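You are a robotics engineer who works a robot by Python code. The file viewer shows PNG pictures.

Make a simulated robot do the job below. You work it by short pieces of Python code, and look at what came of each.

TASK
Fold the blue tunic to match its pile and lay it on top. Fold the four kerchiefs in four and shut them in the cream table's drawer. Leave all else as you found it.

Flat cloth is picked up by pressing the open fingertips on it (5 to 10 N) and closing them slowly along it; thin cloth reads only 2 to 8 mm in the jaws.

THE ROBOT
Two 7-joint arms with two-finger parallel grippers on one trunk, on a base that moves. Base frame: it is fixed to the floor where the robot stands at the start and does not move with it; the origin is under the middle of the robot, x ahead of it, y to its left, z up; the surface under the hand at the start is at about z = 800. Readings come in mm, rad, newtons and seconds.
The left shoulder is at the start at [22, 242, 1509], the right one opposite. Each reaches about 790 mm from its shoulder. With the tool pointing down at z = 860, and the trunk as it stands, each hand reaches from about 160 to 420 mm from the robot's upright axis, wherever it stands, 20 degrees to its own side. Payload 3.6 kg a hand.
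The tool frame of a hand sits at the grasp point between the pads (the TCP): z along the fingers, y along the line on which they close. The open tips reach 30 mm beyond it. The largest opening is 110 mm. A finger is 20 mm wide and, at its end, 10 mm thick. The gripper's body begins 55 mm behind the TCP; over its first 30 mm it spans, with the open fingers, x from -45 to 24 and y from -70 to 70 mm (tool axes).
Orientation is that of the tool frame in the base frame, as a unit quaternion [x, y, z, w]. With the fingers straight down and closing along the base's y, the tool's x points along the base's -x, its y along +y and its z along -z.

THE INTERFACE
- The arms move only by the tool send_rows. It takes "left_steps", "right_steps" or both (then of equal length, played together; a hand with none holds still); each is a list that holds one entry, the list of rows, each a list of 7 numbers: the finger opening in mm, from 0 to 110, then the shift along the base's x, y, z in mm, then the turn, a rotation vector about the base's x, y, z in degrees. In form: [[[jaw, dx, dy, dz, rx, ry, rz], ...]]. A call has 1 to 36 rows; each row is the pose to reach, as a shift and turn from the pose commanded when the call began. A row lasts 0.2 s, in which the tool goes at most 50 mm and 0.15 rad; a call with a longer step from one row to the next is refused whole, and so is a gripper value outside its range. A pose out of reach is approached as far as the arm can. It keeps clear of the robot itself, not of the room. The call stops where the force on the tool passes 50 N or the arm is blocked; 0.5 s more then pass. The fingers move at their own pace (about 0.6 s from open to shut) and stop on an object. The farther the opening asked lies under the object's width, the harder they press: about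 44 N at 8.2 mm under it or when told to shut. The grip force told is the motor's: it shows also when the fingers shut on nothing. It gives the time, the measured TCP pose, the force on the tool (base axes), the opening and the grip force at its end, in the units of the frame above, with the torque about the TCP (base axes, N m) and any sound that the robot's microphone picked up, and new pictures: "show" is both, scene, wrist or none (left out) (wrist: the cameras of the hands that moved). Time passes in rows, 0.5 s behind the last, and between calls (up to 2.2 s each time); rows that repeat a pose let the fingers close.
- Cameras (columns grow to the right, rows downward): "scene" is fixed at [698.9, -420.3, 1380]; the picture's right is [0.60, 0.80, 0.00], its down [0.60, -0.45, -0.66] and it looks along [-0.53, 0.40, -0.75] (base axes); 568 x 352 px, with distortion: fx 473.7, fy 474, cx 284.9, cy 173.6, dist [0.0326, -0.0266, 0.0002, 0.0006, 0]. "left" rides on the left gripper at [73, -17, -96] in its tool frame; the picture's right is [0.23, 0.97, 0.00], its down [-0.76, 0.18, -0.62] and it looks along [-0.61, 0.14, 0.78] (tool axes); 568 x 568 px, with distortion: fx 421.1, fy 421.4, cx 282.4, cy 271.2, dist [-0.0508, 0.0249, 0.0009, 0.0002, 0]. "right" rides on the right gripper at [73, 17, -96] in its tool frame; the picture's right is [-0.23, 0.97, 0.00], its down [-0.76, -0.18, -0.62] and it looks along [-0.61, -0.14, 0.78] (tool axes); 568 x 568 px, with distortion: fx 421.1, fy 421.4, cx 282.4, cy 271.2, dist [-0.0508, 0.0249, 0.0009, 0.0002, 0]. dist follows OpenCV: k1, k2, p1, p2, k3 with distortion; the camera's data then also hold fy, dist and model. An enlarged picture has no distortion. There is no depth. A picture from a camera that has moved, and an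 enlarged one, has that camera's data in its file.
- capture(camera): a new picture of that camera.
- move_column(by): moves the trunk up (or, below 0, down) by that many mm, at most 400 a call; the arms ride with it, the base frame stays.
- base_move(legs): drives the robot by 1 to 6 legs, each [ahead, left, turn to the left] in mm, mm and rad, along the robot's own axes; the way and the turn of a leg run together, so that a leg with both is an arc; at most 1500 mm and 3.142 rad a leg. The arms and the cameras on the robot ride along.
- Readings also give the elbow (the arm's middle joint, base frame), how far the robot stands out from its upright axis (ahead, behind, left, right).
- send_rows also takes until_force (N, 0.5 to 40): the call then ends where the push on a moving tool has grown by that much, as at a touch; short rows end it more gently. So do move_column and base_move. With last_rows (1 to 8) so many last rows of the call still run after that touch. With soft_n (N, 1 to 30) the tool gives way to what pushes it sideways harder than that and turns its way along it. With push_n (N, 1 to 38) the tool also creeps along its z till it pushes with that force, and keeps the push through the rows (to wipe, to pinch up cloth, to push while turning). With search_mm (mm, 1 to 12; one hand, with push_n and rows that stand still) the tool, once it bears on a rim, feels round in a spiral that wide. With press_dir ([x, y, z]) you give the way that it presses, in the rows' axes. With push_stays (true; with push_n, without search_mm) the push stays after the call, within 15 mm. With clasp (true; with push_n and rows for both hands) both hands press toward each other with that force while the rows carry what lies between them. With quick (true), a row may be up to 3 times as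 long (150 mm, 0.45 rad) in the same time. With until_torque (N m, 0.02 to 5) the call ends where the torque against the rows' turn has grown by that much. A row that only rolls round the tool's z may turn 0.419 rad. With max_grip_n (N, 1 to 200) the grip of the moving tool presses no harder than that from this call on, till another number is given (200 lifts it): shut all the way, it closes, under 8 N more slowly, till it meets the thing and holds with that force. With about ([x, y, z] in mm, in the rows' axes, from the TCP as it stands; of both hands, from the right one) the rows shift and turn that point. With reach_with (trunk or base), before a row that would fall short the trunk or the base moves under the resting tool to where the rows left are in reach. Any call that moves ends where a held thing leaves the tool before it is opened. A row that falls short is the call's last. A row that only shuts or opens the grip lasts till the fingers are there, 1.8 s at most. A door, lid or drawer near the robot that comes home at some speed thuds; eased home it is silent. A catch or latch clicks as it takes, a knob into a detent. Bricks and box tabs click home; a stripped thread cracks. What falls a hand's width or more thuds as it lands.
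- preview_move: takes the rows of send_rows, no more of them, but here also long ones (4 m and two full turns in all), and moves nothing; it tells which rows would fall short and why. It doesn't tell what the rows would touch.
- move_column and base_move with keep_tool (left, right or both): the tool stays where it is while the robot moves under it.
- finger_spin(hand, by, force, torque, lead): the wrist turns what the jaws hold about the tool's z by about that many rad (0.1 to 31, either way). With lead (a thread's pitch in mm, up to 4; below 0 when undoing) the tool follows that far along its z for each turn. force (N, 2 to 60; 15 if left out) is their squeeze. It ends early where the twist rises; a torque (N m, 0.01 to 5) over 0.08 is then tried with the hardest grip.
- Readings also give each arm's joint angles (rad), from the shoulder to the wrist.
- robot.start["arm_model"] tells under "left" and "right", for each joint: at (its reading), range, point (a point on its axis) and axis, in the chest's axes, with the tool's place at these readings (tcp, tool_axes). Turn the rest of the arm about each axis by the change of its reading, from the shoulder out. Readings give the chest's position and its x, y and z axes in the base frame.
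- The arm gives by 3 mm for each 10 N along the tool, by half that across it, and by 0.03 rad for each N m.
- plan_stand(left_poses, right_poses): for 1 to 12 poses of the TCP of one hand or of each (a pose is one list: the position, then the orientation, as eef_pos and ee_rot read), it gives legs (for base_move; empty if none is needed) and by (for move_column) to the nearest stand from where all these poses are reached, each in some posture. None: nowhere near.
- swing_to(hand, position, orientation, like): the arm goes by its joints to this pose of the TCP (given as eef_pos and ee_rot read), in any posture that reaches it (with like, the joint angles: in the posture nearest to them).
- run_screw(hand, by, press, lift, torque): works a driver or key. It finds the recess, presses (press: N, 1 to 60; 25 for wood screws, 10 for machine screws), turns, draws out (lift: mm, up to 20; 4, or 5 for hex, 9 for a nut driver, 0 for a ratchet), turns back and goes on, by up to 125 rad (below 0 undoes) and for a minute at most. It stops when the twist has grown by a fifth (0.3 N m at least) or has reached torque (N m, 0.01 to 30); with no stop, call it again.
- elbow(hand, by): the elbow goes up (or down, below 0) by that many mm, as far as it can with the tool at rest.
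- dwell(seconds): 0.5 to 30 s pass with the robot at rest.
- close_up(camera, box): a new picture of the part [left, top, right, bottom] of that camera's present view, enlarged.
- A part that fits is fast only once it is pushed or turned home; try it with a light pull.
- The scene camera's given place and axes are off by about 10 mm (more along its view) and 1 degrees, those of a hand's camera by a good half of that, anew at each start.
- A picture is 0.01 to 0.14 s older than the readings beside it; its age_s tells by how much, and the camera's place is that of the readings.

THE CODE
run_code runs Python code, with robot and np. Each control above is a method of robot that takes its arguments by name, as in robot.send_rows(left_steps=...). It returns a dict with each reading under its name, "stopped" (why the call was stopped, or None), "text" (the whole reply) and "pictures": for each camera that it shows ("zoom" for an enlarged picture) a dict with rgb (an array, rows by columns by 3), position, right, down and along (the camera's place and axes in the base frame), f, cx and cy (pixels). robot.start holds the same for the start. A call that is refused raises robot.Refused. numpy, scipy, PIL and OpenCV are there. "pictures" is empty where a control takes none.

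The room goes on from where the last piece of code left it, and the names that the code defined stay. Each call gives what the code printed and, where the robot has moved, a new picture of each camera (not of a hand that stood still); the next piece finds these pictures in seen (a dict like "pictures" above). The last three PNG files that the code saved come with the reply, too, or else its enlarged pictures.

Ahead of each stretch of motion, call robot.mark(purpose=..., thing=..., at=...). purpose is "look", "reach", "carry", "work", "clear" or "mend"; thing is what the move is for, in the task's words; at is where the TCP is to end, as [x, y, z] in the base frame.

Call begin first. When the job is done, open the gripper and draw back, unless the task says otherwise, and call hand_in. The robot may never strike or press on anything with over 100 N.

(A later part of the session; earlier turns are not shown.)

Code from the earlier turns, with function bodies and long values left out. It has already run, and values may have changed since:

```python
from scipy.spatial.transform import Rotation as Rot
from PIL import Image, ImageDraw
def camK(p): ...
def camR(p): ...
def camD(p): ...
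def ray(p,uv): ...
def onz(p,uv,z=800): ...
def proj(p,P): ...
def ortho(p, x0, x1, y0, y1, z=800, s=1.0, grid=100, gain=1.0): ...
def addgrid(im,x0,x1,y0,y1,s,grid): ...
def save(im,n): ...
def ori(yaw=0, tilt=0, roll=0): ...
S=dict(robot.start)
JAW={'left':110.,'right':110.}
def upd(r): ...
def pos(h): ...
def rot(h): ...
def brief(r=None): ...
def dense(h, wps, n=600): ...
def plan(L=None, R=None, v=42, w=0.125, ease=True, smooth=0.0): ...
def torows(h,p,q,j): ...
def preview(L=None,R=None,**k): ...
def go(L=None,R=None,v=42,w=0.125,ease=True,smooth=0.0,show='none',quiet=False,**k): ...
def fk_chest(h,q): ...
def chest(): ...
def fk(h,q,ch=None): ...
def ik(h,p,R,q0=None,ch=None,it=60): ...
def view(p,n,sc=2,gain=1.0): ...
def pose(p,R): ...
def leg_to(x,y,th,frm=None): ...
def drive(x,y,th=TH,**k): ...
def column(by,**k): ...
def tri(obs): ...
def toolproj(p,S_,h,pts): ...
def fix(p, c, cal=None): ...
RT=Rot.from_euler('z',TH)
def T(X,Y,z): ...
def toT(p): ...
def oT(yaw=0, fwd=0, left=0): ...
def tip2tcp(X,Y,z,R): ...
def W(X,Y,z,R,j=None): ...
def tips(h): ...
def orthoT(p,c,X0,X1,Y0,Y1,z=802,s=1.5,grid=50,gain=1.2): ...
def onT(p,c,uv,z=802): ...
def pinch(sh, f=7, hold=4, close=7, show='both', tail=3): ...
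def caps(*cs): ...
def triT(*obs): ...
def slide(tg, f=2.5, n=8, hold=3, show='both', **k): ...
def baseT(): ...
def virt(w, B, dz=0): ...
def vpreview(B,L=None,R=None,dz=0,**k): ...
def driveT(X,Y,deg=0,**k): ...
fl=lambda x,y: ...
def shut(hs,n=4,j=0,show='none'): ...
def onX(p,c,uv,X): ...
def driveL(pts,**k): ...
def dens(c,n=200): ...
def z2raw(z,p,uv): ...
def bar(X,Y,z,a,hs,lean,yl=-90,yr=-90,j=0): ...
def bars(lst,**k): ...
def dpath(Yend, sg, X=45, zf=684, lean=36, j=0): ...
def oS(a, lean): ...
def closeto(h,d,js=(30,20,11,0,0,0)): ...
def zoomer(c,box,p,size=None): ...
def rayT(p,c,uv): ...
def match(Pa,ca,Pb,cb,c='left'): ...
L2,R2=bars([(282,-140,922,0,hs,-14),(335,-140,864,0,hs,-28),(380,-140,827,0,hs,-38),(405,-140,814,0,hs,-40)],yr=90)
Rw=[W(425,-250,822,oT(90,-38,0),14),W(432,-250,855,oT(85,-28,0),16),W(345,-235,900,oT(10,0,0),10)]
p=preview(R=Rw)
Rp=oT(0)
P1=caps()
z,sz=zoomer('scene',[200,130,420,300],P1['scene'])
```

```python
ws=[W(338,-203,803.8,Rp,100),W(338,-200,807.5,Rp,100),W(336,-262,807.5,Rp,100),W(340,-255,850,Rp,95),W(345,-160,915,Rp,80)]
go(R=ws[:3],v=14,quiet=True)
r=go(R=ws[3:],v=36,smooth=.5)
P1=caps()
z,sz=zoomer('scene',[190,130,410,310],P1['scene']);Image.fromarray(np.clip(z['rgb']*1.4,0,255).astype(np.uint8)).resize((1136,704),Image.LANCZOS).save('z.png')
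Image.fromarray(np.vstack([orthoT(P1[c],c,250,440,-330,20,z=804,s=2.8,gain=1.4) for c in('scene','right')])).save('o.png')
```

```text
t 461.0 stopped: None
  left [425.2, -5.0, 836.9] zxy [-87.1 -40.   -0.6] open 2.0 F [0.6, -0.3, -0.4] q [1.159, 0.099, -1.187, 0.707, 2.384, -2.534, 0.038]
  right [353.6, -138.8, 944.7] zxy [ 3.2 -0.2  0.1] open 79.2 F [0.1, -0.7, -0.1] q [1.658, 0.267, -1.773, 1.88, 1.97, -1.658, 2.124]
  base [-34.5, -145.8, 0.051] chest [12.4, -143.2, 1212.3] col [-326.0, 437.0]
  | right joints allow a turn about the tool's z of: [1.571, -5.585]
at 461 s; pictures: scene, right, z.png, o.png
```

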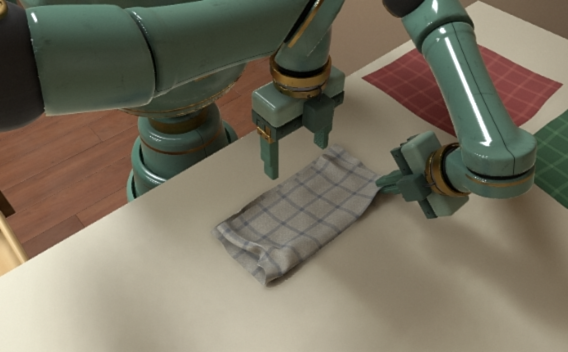

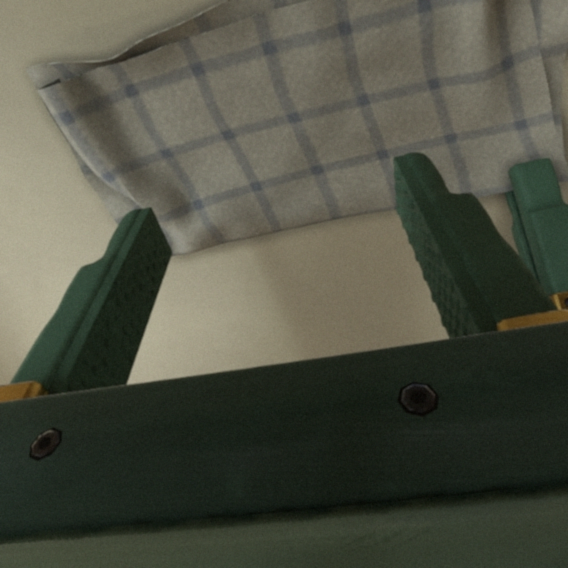

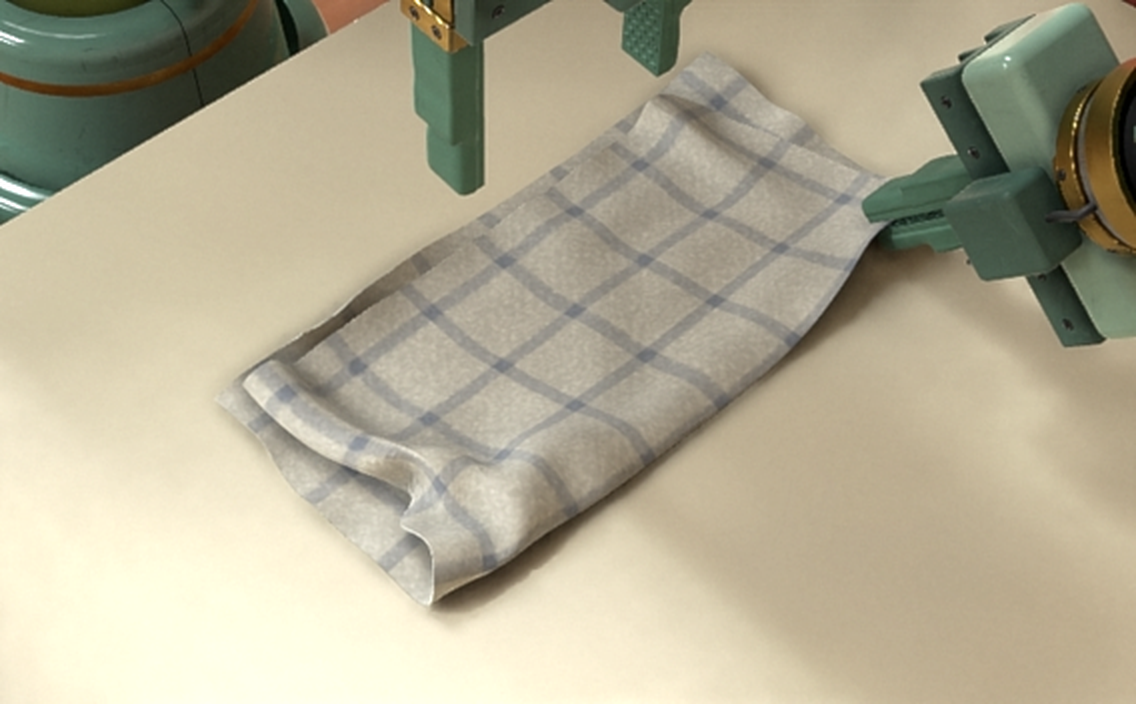

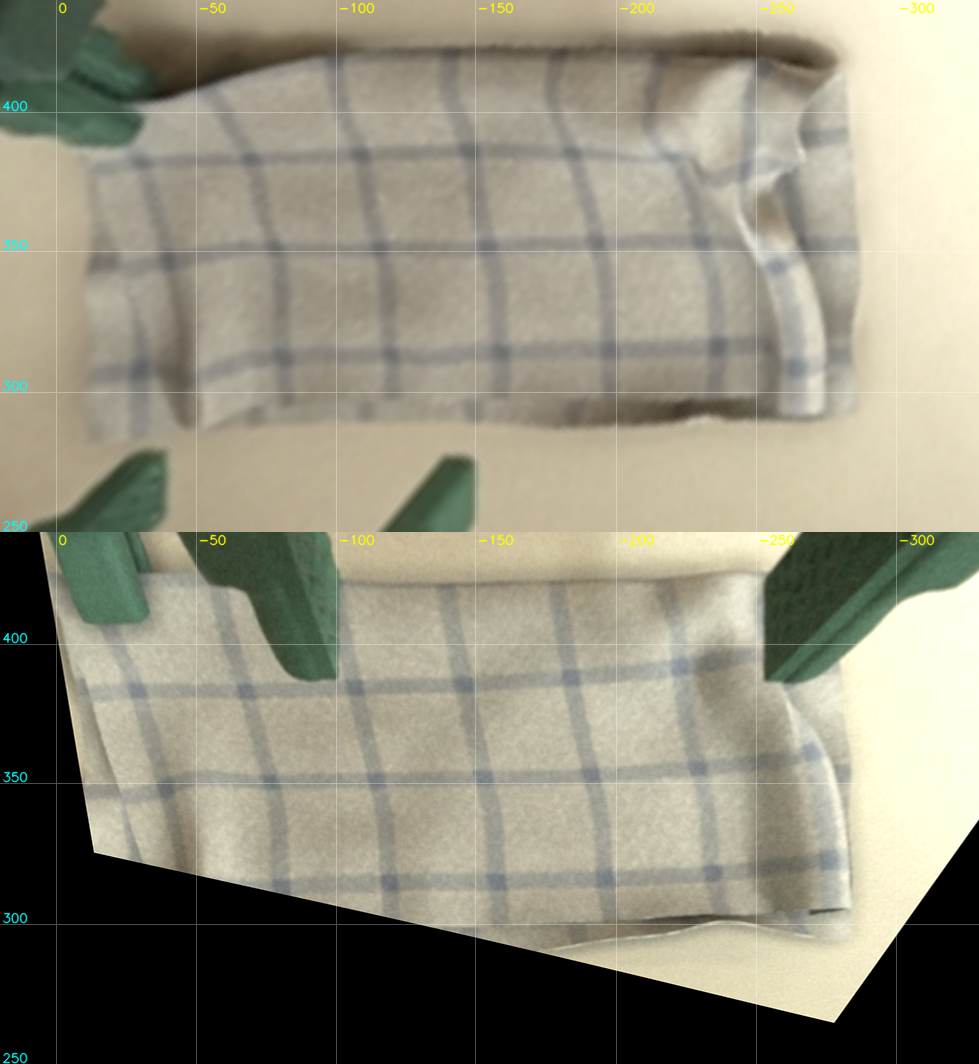

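```python
robot.mark(purpose='clear',thing='white kerchief',at=[float(x) for x in T(470,60,930)])
shut(['left'],n=2,j=12)
Rp=oT(1)
Lw=[W(426,-30,822,oT(-90,-38,0),14),W(440,-25,855,oT(-90,-28,0),20),W(440,50,890,oT(-105,0,-30),40),W(425,70,885,oT(-100,5,-40),50)]
Rw=[W(348,-157,905,Rp,82),W(352,-152,885,Rp,84),W(358,-147,845,Rp,84),W(358,-147,813,Rp,84)]
p=preview(L=Lw,R=Rw)
def pinch2(h,js,f=9,hold=5,d=(0,0)):
    j0=JAW[h];d=RT.apply([d[0],d[1],0])
    rows=[[j0,0,0,0,0,0,0]]*hold+[[j]+list(d*(1-j/j0))+[0,0,0] for j in js]
    r=upd(robot.send_rows(**{h+'_steps':[[[float(x) for x in w] for w in rows]]},push_n=f));JAW[h]=float(js[-1])
    print(S[h+'_opening'],S[h+'_grasp_force'],S[h+'_wrist_force'],S[h+'_wrist_torque'],tips(h));return r
if 'every row' in p['text']:
    robot.mark(purpose='reach',thing='white kerchief',at=[float(x) for x in Rw[-1][0]])
    go(L=Lw,R=Rw,v=34,smooth=.4,quiet=True)
    pinch2('right',[76,67,58,49,40,31,22,13,0,0,0],f=10)
    P1=caps();view(P1['left'],'l.png',1,1.2)
    z,sz=zoomer('scene',[190,130,410,310],P1['scene']);Image.fromarray(np.clip(z['rgb']*1.4,0,255).astype(np.uint8)).resize((1136,704),Image.LANCZOS).save('z.png')
```

```text
open [11.9] grip [0.1] None
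12 rows: every row is in reach
4.9 6.3 [-0.6, -2.7, 9.6] [-0.02, -0.08, 0.0] [ 358.4 -146.8  803.3]
at 474 s; pictures: scene, right, left, l.png, z.png
```

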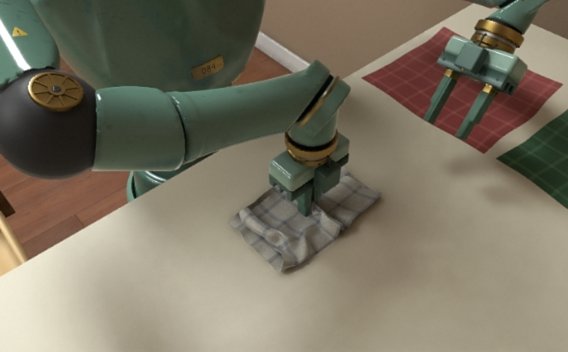

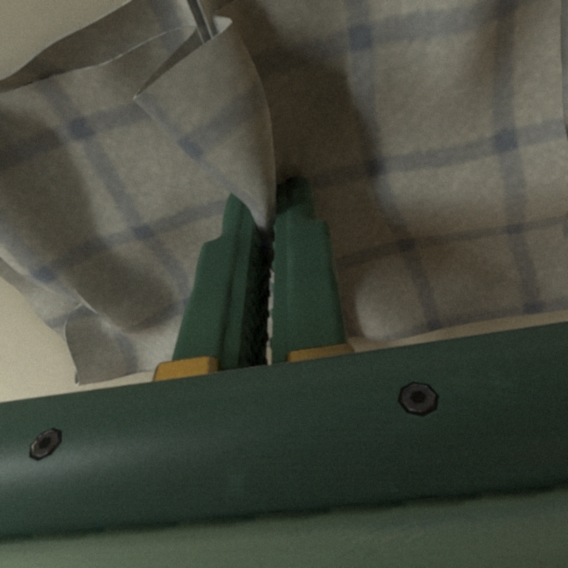

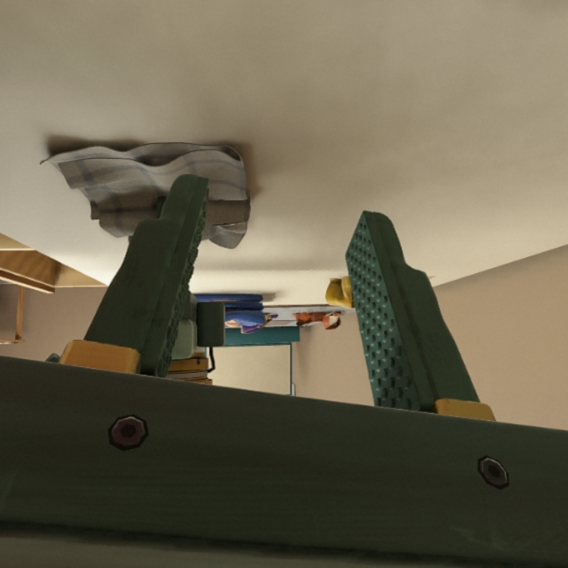

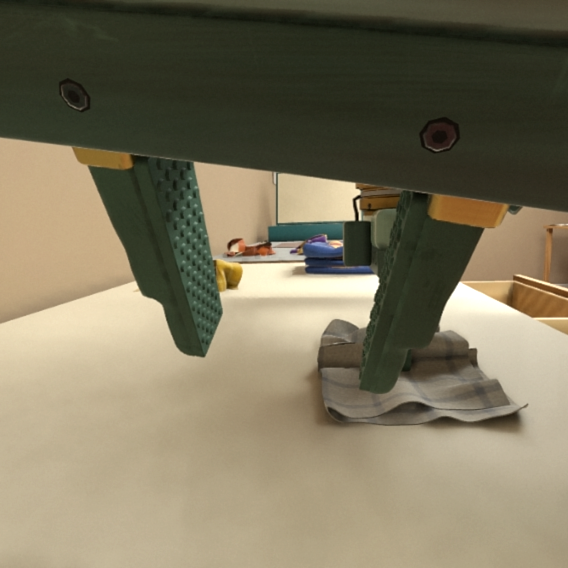

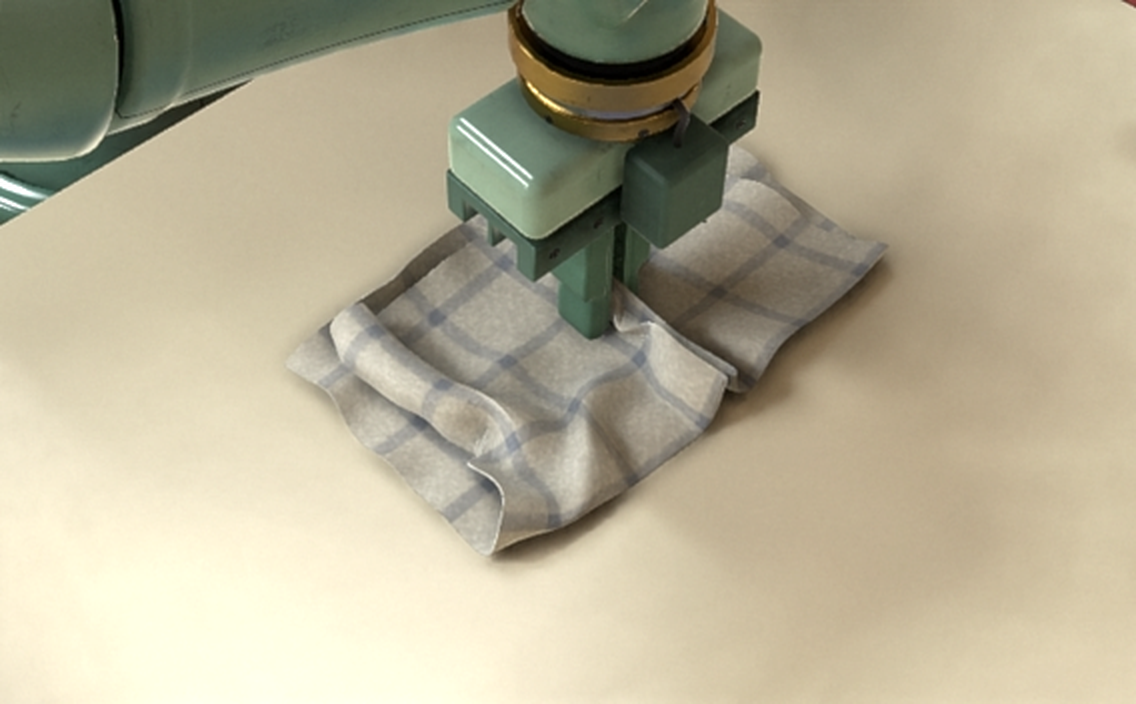

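```python
robot.mark(purpose='mend',thing='white kerchief',at=[float(x) for x in pos('right')])
r=slide({'right':(0,0,0,88)},f=9,n=8,hold=1,show='none')
P1=caps()
z,sz=zoomer('scene',[190,130,410,310],P1['scene']);Image.fromarray(np.clip(z['rgb']*1.4,0,255).astype(np.uint8)).resize((1136,704),Image.LANCZOS).save('z.png')
Image.fromarray(orthoT(P1['scene'],'scene',250,450,-330,20,z=804,s=2.8,gain=1.4)).save('o.png')
```

```text
t 482.2 stopped: None
  left [416.3, 113.7, 908.2] zxy [-90.9  10.2 -39.2] open 49.9 F [0.3, -0.3, 0.6] q [0.466, 0.677, -0.265, 1.759, 1.951, -1.833, -0.707]
  right [366.3, -124.6, 832.9] zxy [ 4.5  0.2 -0.4] open 87.3 F [-0.1, 0.5, 8.9] q [1.407, 0.194, -1.838, 1.642, 1.688, -1.518, 1.955]
  base [-34.5, -145.7, 0.051] chest [11.4, -142.9, 1212.7] col [-326.0, 437.0]
  | right joints allow a turn about the tool's z of: [1.047, -4.887]
  tips [[358.4, -146.0, 802.9]]
at 482 s; pictures: scene, right, z.png, o.png
```

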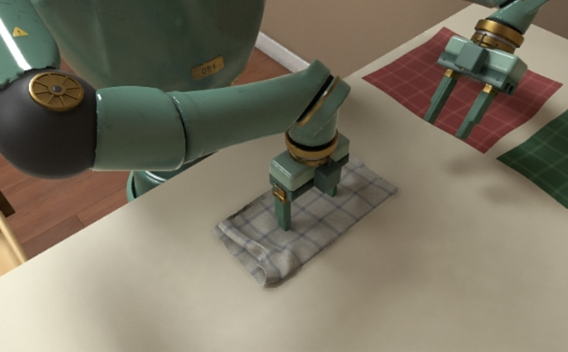

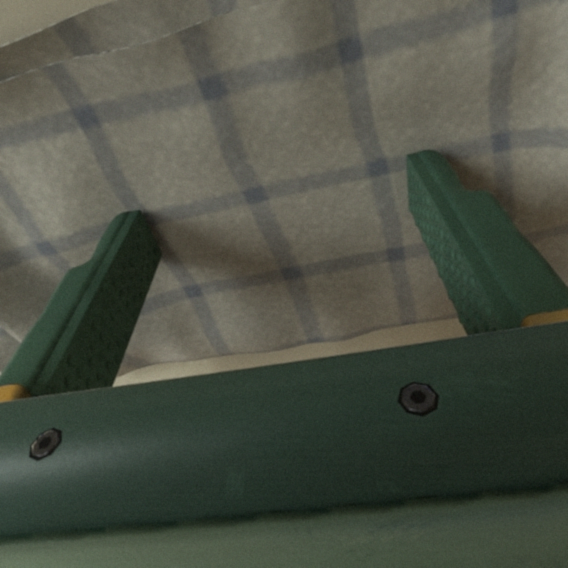

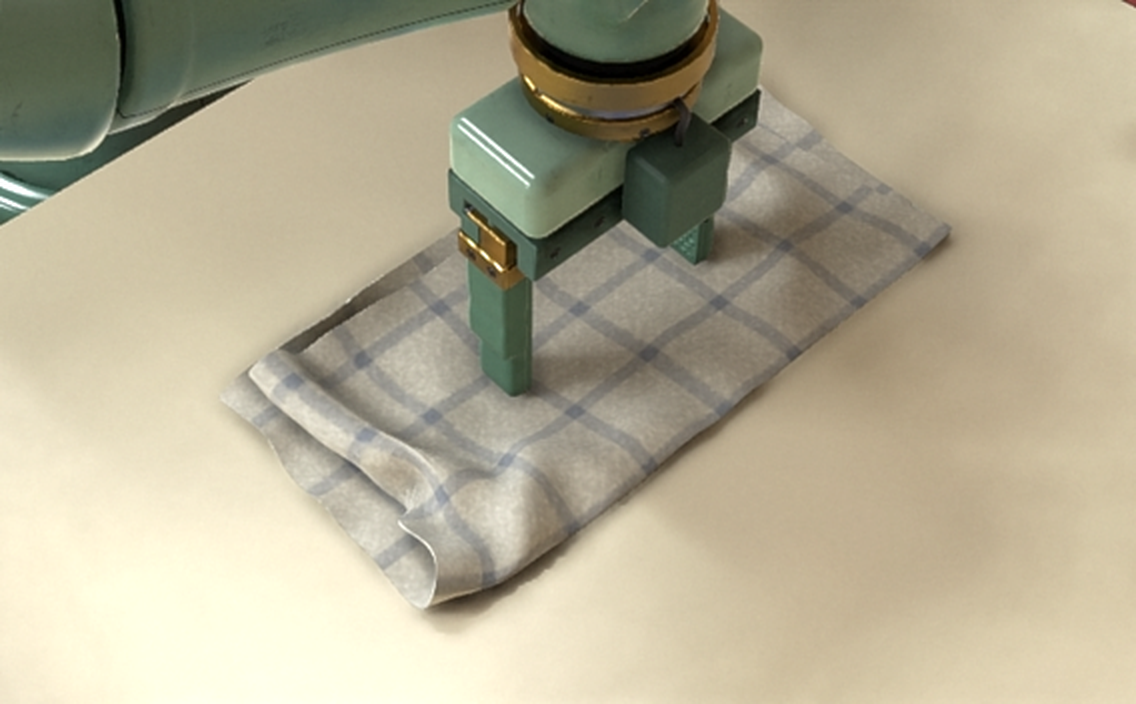

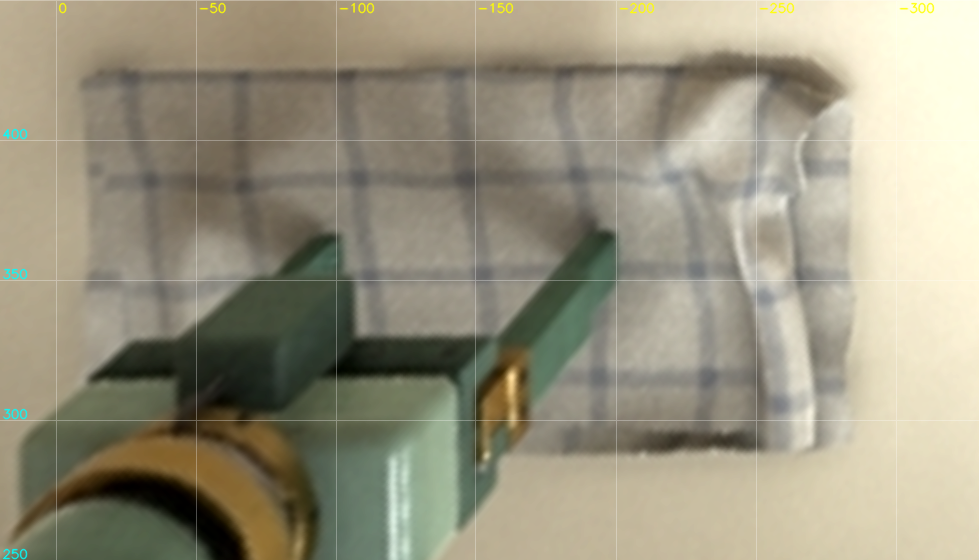

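```python
Rp=oT(0.5)
robot.mark(purpose='work',thing='white kerchief',at=[float(x) for x in T(358,-146,895)])
go(R=[W(358,-146,818,Rp,87)],v=20,quiet=True)
shut(['right'],n=2,j=36)
go(R=[W(358,-146,810,Rp,36)],v=20,quiet=True)
pinch2('right',[30,24,18,11,0,0,0],f=8,hold=4)
go(R=[W(358,-146,868,Rp,0)],v=20,quiet=True)
P1=caps();view(P1['left'],'l.png',1,1.2)
z,sz=zoomer('scene',[190,130,410,310],P1['scene']);Image.fromarray(np.clip(z['rgb']*1.4,0,255).astype(np.uint8)).resize((1136,704),Image.LANCZOS).save('z.png')
```

```text
open [36.0] grip [0.1] None
2.0 5.7 [0.1, -0.7, 9.6] [0.12, -0.09, 0.02] [ 358.  -145.9  803.1]
at 494 s; pictures: scene, right, l.png, z.png
```

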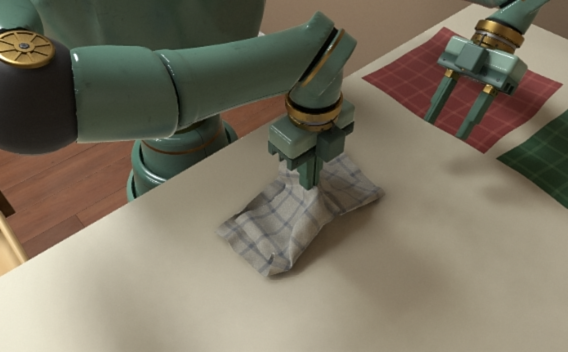

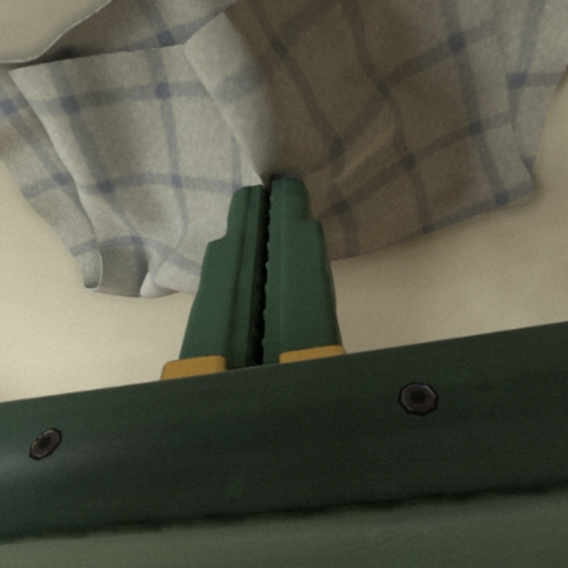

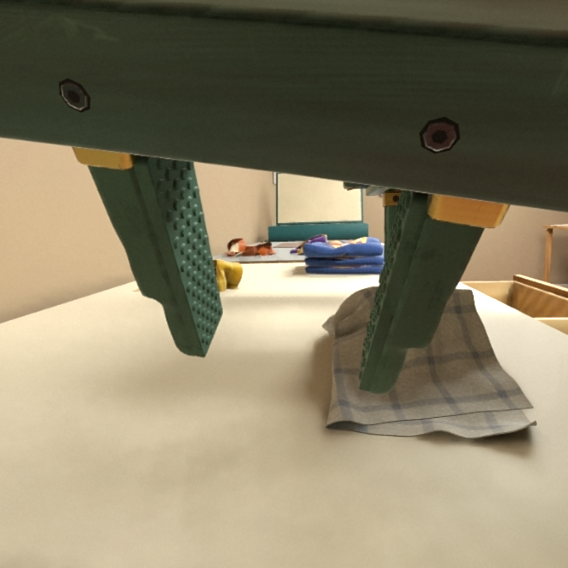

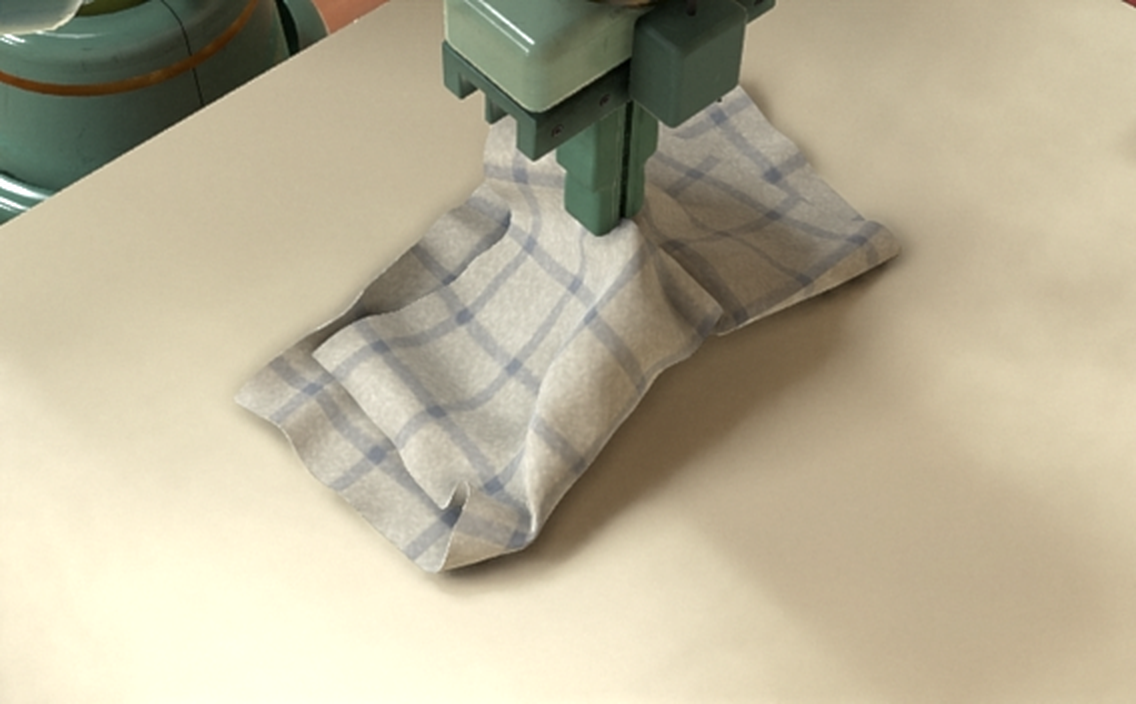

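```python
robot.mark(purpose='mend',thing='white kerchief',at=[float(x) for x in T(358,-146,834)])
go(R=[W(357,-146,809,Rp,0)],v=14,quiet=True)
r=slide({'right':(0,0,0,44)},f=5,n=5,hold=3,show='none')
P1=caps()
z,sz=zoomer('scene',[190,130,410,310],P1['scene']);Image.fromarray(np.clip(z['rgb']*1.4,0,255).astype(np.uint8)).resize((1136,704),Image.LANCZOS).save('z.png')
```

```text
t 497.8 stopped: None
  left [416.4, 113.5, 908.2] zxy [-91.   10.2 -39.2] open 49.9 F [0.4, -0.4, 0.6] q [0.466, 0.677, -0.265, 1.759, 1.95, -1.833, -0.707]
  right [365.0, -124.7, 833.4] zxy [3.9 0.5 0.1] open 43.5 F [0.0, -0.6, 5.7] q [1.41, 0.195, -1.841, 1.642, 1.696, -1.51, 1.958]
  base [-34.5, -145.7, 0.051] chest [11.5, -143.2, 1212.8] col [-326.0, 437.0]
  | right joints allow a turn about the tool's z of: [1.047, -4.887]
  tips [[356.9, -145.9, 803.4]]
at 498 s; pictures: scene, right, z.png
```

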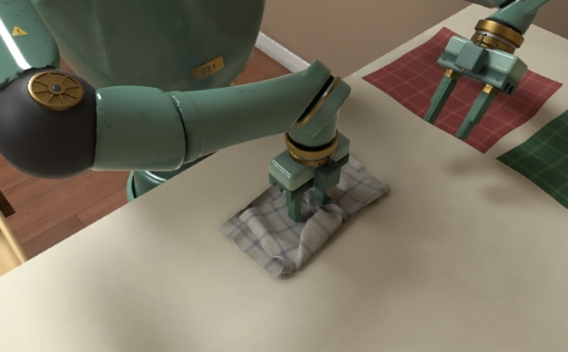

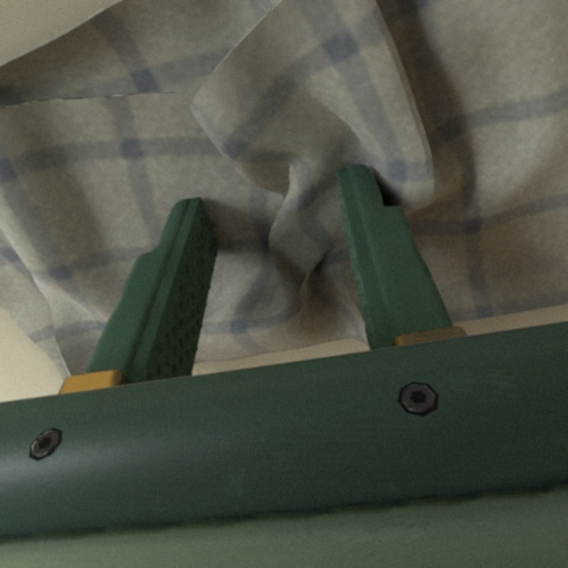

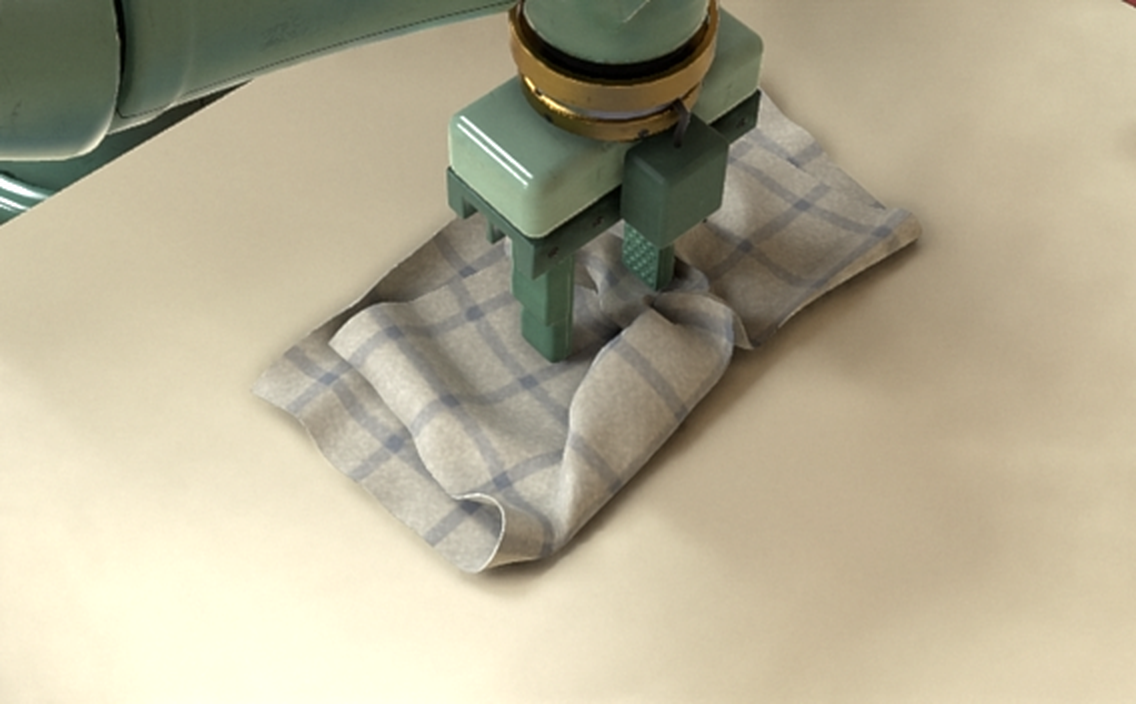

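```python
Lw=[W(425,45,895,oT(-95,3,-25),46),W(410,-30,890,oT(-90),44)]
Rw=[W(360,-150,860,oT(10),44),W(400,-255,890,oT(90),44)]
p=preview(L=Lw,R=Rw)
if 'every row' in p['text']:
    robot.mark(purpose='mend',thing='white kerchief',at=[float(x) for x in Lw[-1][0]])
    go(L=Lw,R=Rw,v=36,w=.14,smooth=.5,quiet=True)
    P1=caps()
    Image.fromarray(np.vstack([orthoT(P1[c],c,280,460,-320,20,z=806,s=2.2,gain=1.4) for c in('scene','left','right')])).save('o.png')
```

```text
15 rows: every row is in reach
at 501 s; pictures: scene, right, left, o.png
```

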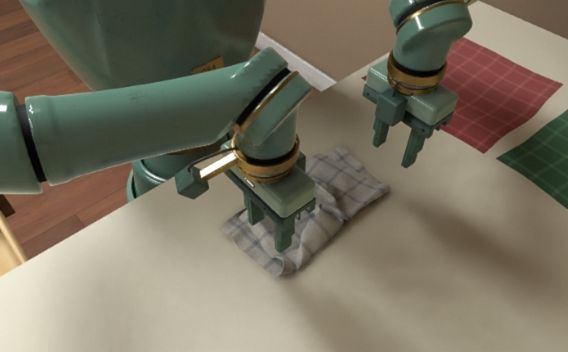

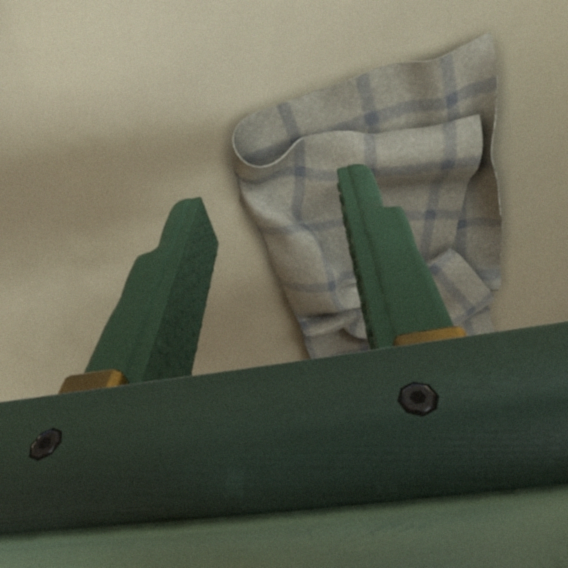

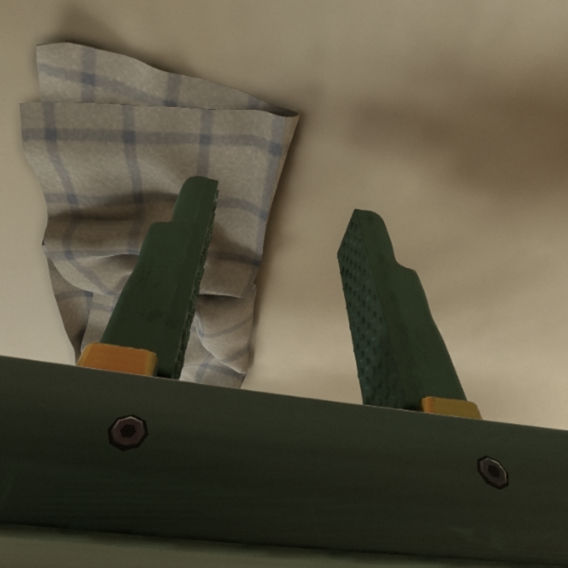

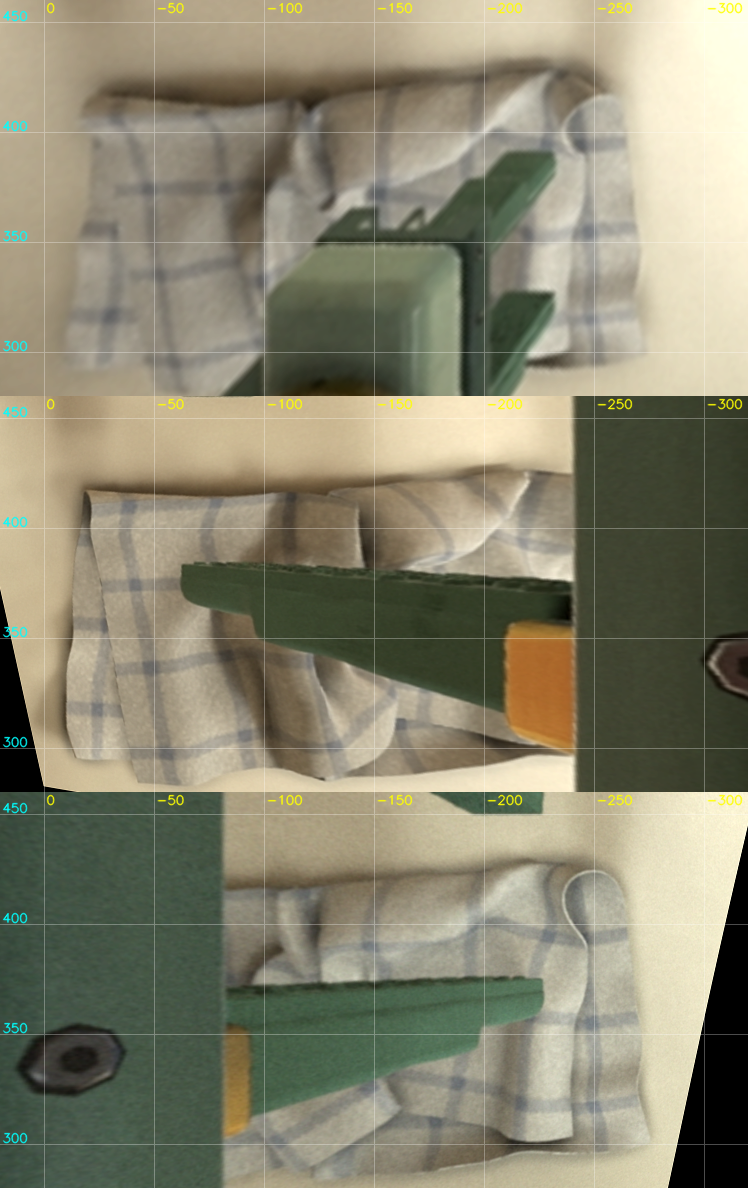

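```python
Lw=[W(356,-47,850,oT(-82),76),W(354,-47,812,oT(-82),76)]
Rw=[W(358,-223,850,oT(90),76),W(356,-221,812,oT(90),76)]
go(L=Lw,R=Rw,v=32,smooth=.4,quiet=True)
r=slide({'left':(0,22,-8,None),'right':(0,-28,0,None)},f=7,n=7,hold=5,show='none')
P1=caps()
z,sz=zoomer('scene',[190,130,410,310],P1['scene']);Image.fromarray(np.clip(z['rgb']*1.4,0,255).astype(np.uint8)).resize((1136,704),Image.LANCZOS).save('z.png')
```

```text
t 505.2 stopped: None
  left [354.1, -4.9, 833.0] zxy [-86.4   0.2  -0.1] open 74.8 F [-0.2, -1.8, 7.1] q [0.791, 0.506, -1.091, 1.895, 1.571, -2.159, 0.318]
  right [369.4, -225.9, 833.2] zxy [93.1 -0.1 -0.2] open 74.5 F [-0.2, 3.2, 7.9] q [1.3, 0.525, -1.712, 1.859, 1.618, -1.614, 0.318]
  base [-34.5, -145.7, 0.051] chest [10.8, -143.3, 1212.5] col [-326.0, 437.0]
  | left joints allow a turn about the tool's z of: [3.316, -2.618]
  | right joints allow a turn about the tool's z of: [2.618, -3.316]
  tips [[353.3, -25.9, 803.0], [355.4, -247.3, 803.2]]
at 505 s; pictures: scene, right, left, z.png
```

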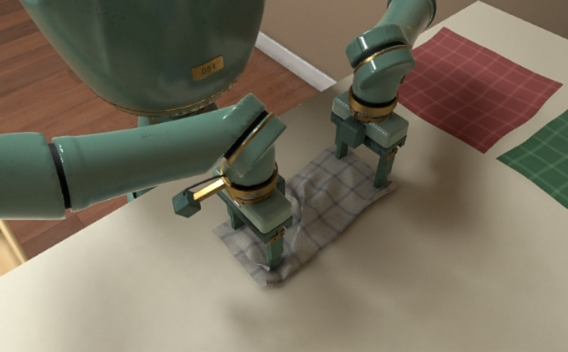

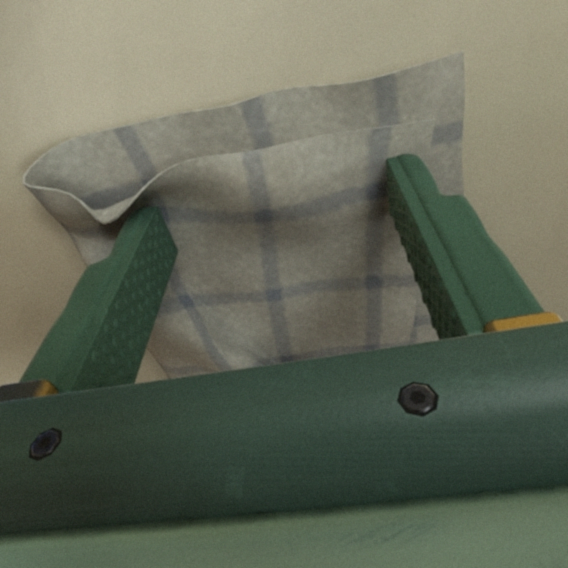

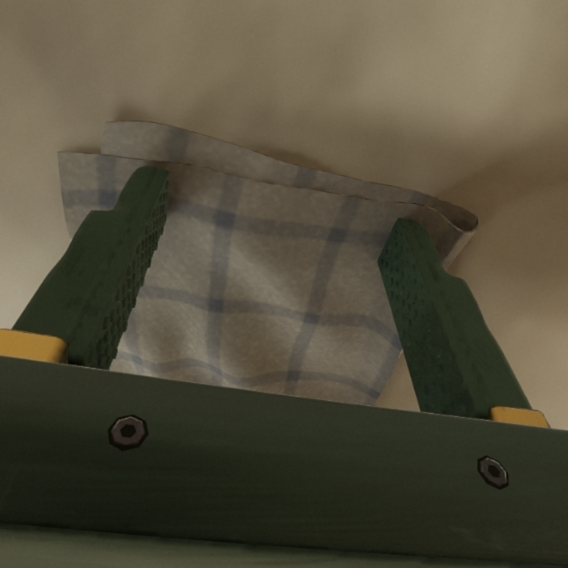

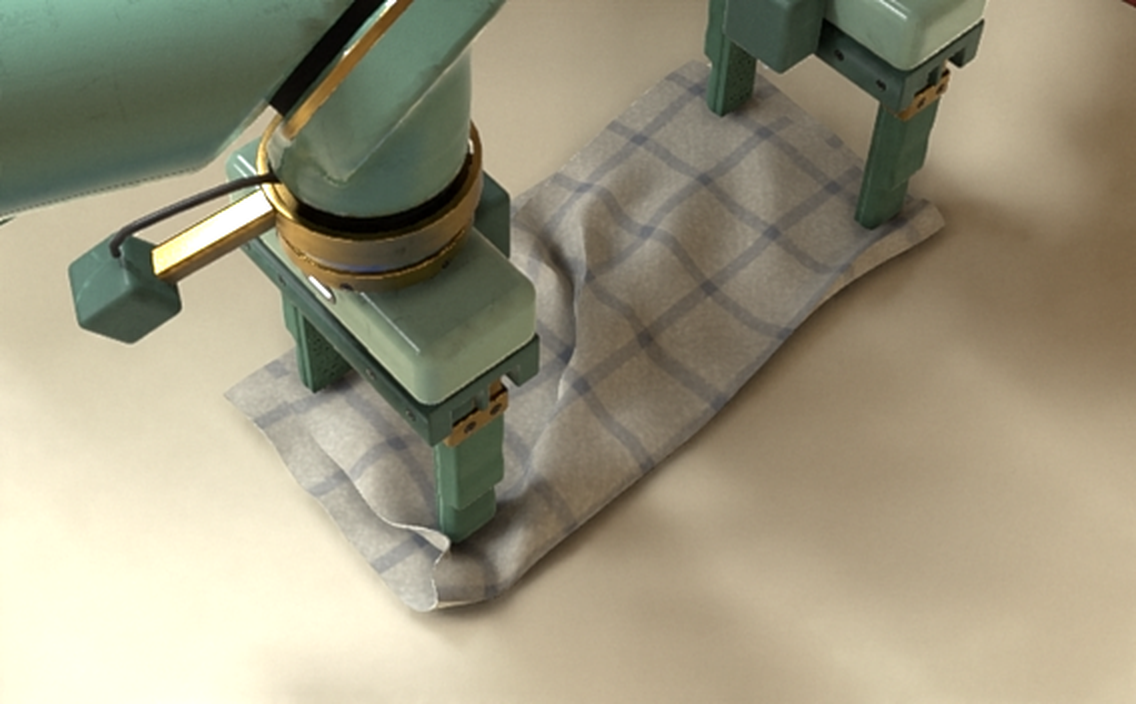

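```python
go(R=[W(355,-246,816,oT(90),75),W(357,-232,816,oT(70),75),W(357,-232,808,oT(70),75)],v=24,quiet=True)
ws=[W(357,-232,808,oT(70,0.6,0),75)]*3
for s in list((1-np.cos(np.pi*np.arange(1,7)/6))/2)+[1]:
    y=70+31*s;a=np.radians(y-90)
    ws.append(W(397-42.5*np.cos(a),-246.5-42.5*np.sin(a),808,oT(y,0.6,0),75))
rows=torows('right',np.array([w[0] for w in ws]),Rot.concatenate([w[1] for w in ws]),[w[2] for w in ws])
r=upd(robot.send_rows(right_steps=[rows],push_n=4,press_dir=[0,0,-1]));JAW['right']=75.;print(tips('right'),S['right_wrist_force'],S['left_wrist_force'])
P1=caps()
z,sz=zoomer('scene',[190,130,410,310],P1['scene']);Image.fromarray(np.clip(z['rgb']*1.4,0,255).astype(np.uint8)).resize((1136,704),Image.LANCZOS).save('z.png')
```

```text
[ 354.4 -253.   804. ] [-1.0, 1.6, 4.2] [-0.7, -1.9, 8.1]
at 509 s; pictures: scene, right, z.png
```

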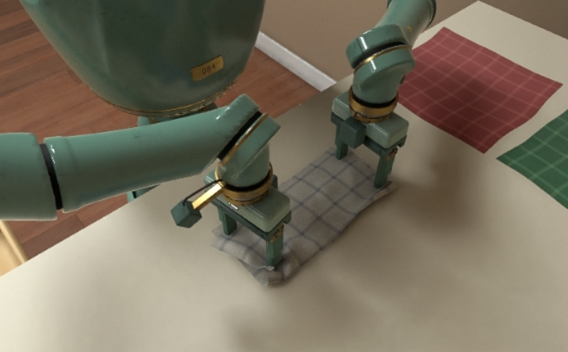

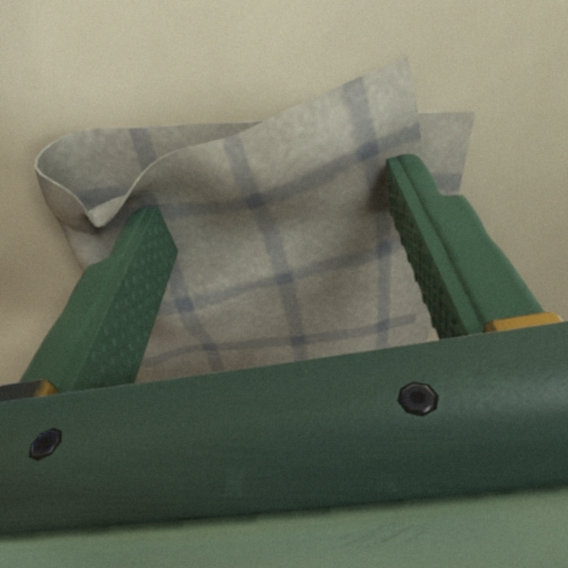

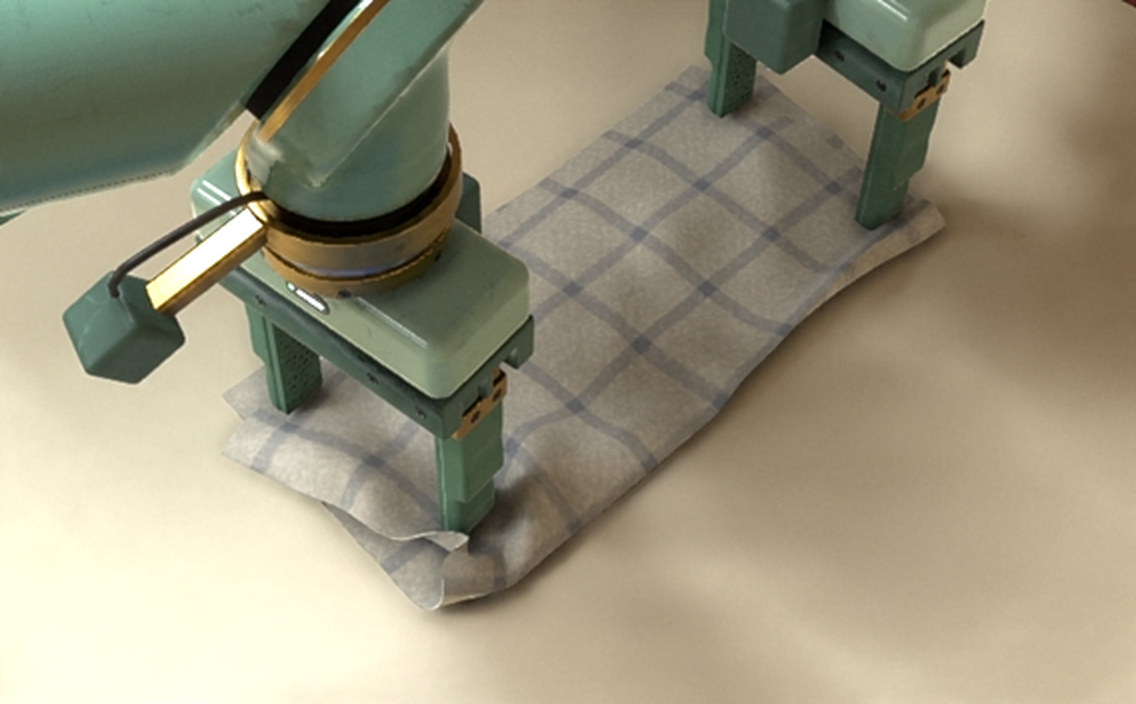

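```python
def swing2(c0,c1,da,n=10,f=5,shrink=0,hold=1):
    a={};c0=np.array(c0,float);c1=np.array(c1,float)
    for h in('left','right'):
        t=tips(h);R0=rot(h);ws=[];v=t[:2]-c0
        for s in [0]*hold+list((1-np.cos(np.pi*np.arange(1,n+1)/n))/2)+[1]:
            Rz=Rot.from_euler('z',da*s,degrees=True);vv=Rz.apply([*(v*(1-shrink*min(1,3*s)/np.linalg.norm(v))),0])[:2];c=c0+(c1-c0)*s
            ws.append(W(*(c+vv),t[2],Rz*R0,JAW[h]))
        a[h+'_steps']=[torows(h,np.array([w[0] for w in ws]),Rot.concatenate([w[1] for w in ws]),[w[2] for w in ws])]
    return a
a=swing2((354,-140),(405,-150),56,n=13,shrink=3)
p=robot.preview_move(**a);print(p['text'])
if 'every row' in p['text']:
    robot.mark(purpose='work',thing='white kerchief',at=[float(x) for x in T(495,-212,834)])
    r=upd(robot.send_rows(**a,push_n=5));brief(r);print(tips('left'),tips('right'))
    P1=caps();Image.fromarray(orthoT(P1['scene'],'scene',220,600,-340,40,z=804,s=2.4,gain=1.4)).save('o.png')
```

```text
every row is in reach
t 512.0 stopped: None
  left [317.4, -68.2, 833.3] zxy [-30.5   0.4   0.3] open 74.8 F [0.4, 1.2, 4.8] q [0.829, 0.374, -1.243, 1.925, 1.585, -2.22, 1.536]
  right [508.7, -182.8, 833.7] zxy [160.3  -0.5  -0.1] open 74.8 F [-1.2, -0.5, 4.5] q [1.309, 0.213, -1.548, 1.131, 1.733, -1.614, -1.316]
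  base [-34.5, -145.7, 0.051] chest [11.7, -143.2, 1212.4] col [-326.0, 437.0]
  | left joints allow a turn about the tool's z of: [4.538, -1.396]
  | right joints allow a turn about the tool's z of: [4.363, -1.571]
[312.8 -86.6 803.3] [ 497.  -212.4  803.7]
at 512 s; pictures: scene, right, left, o.png
```

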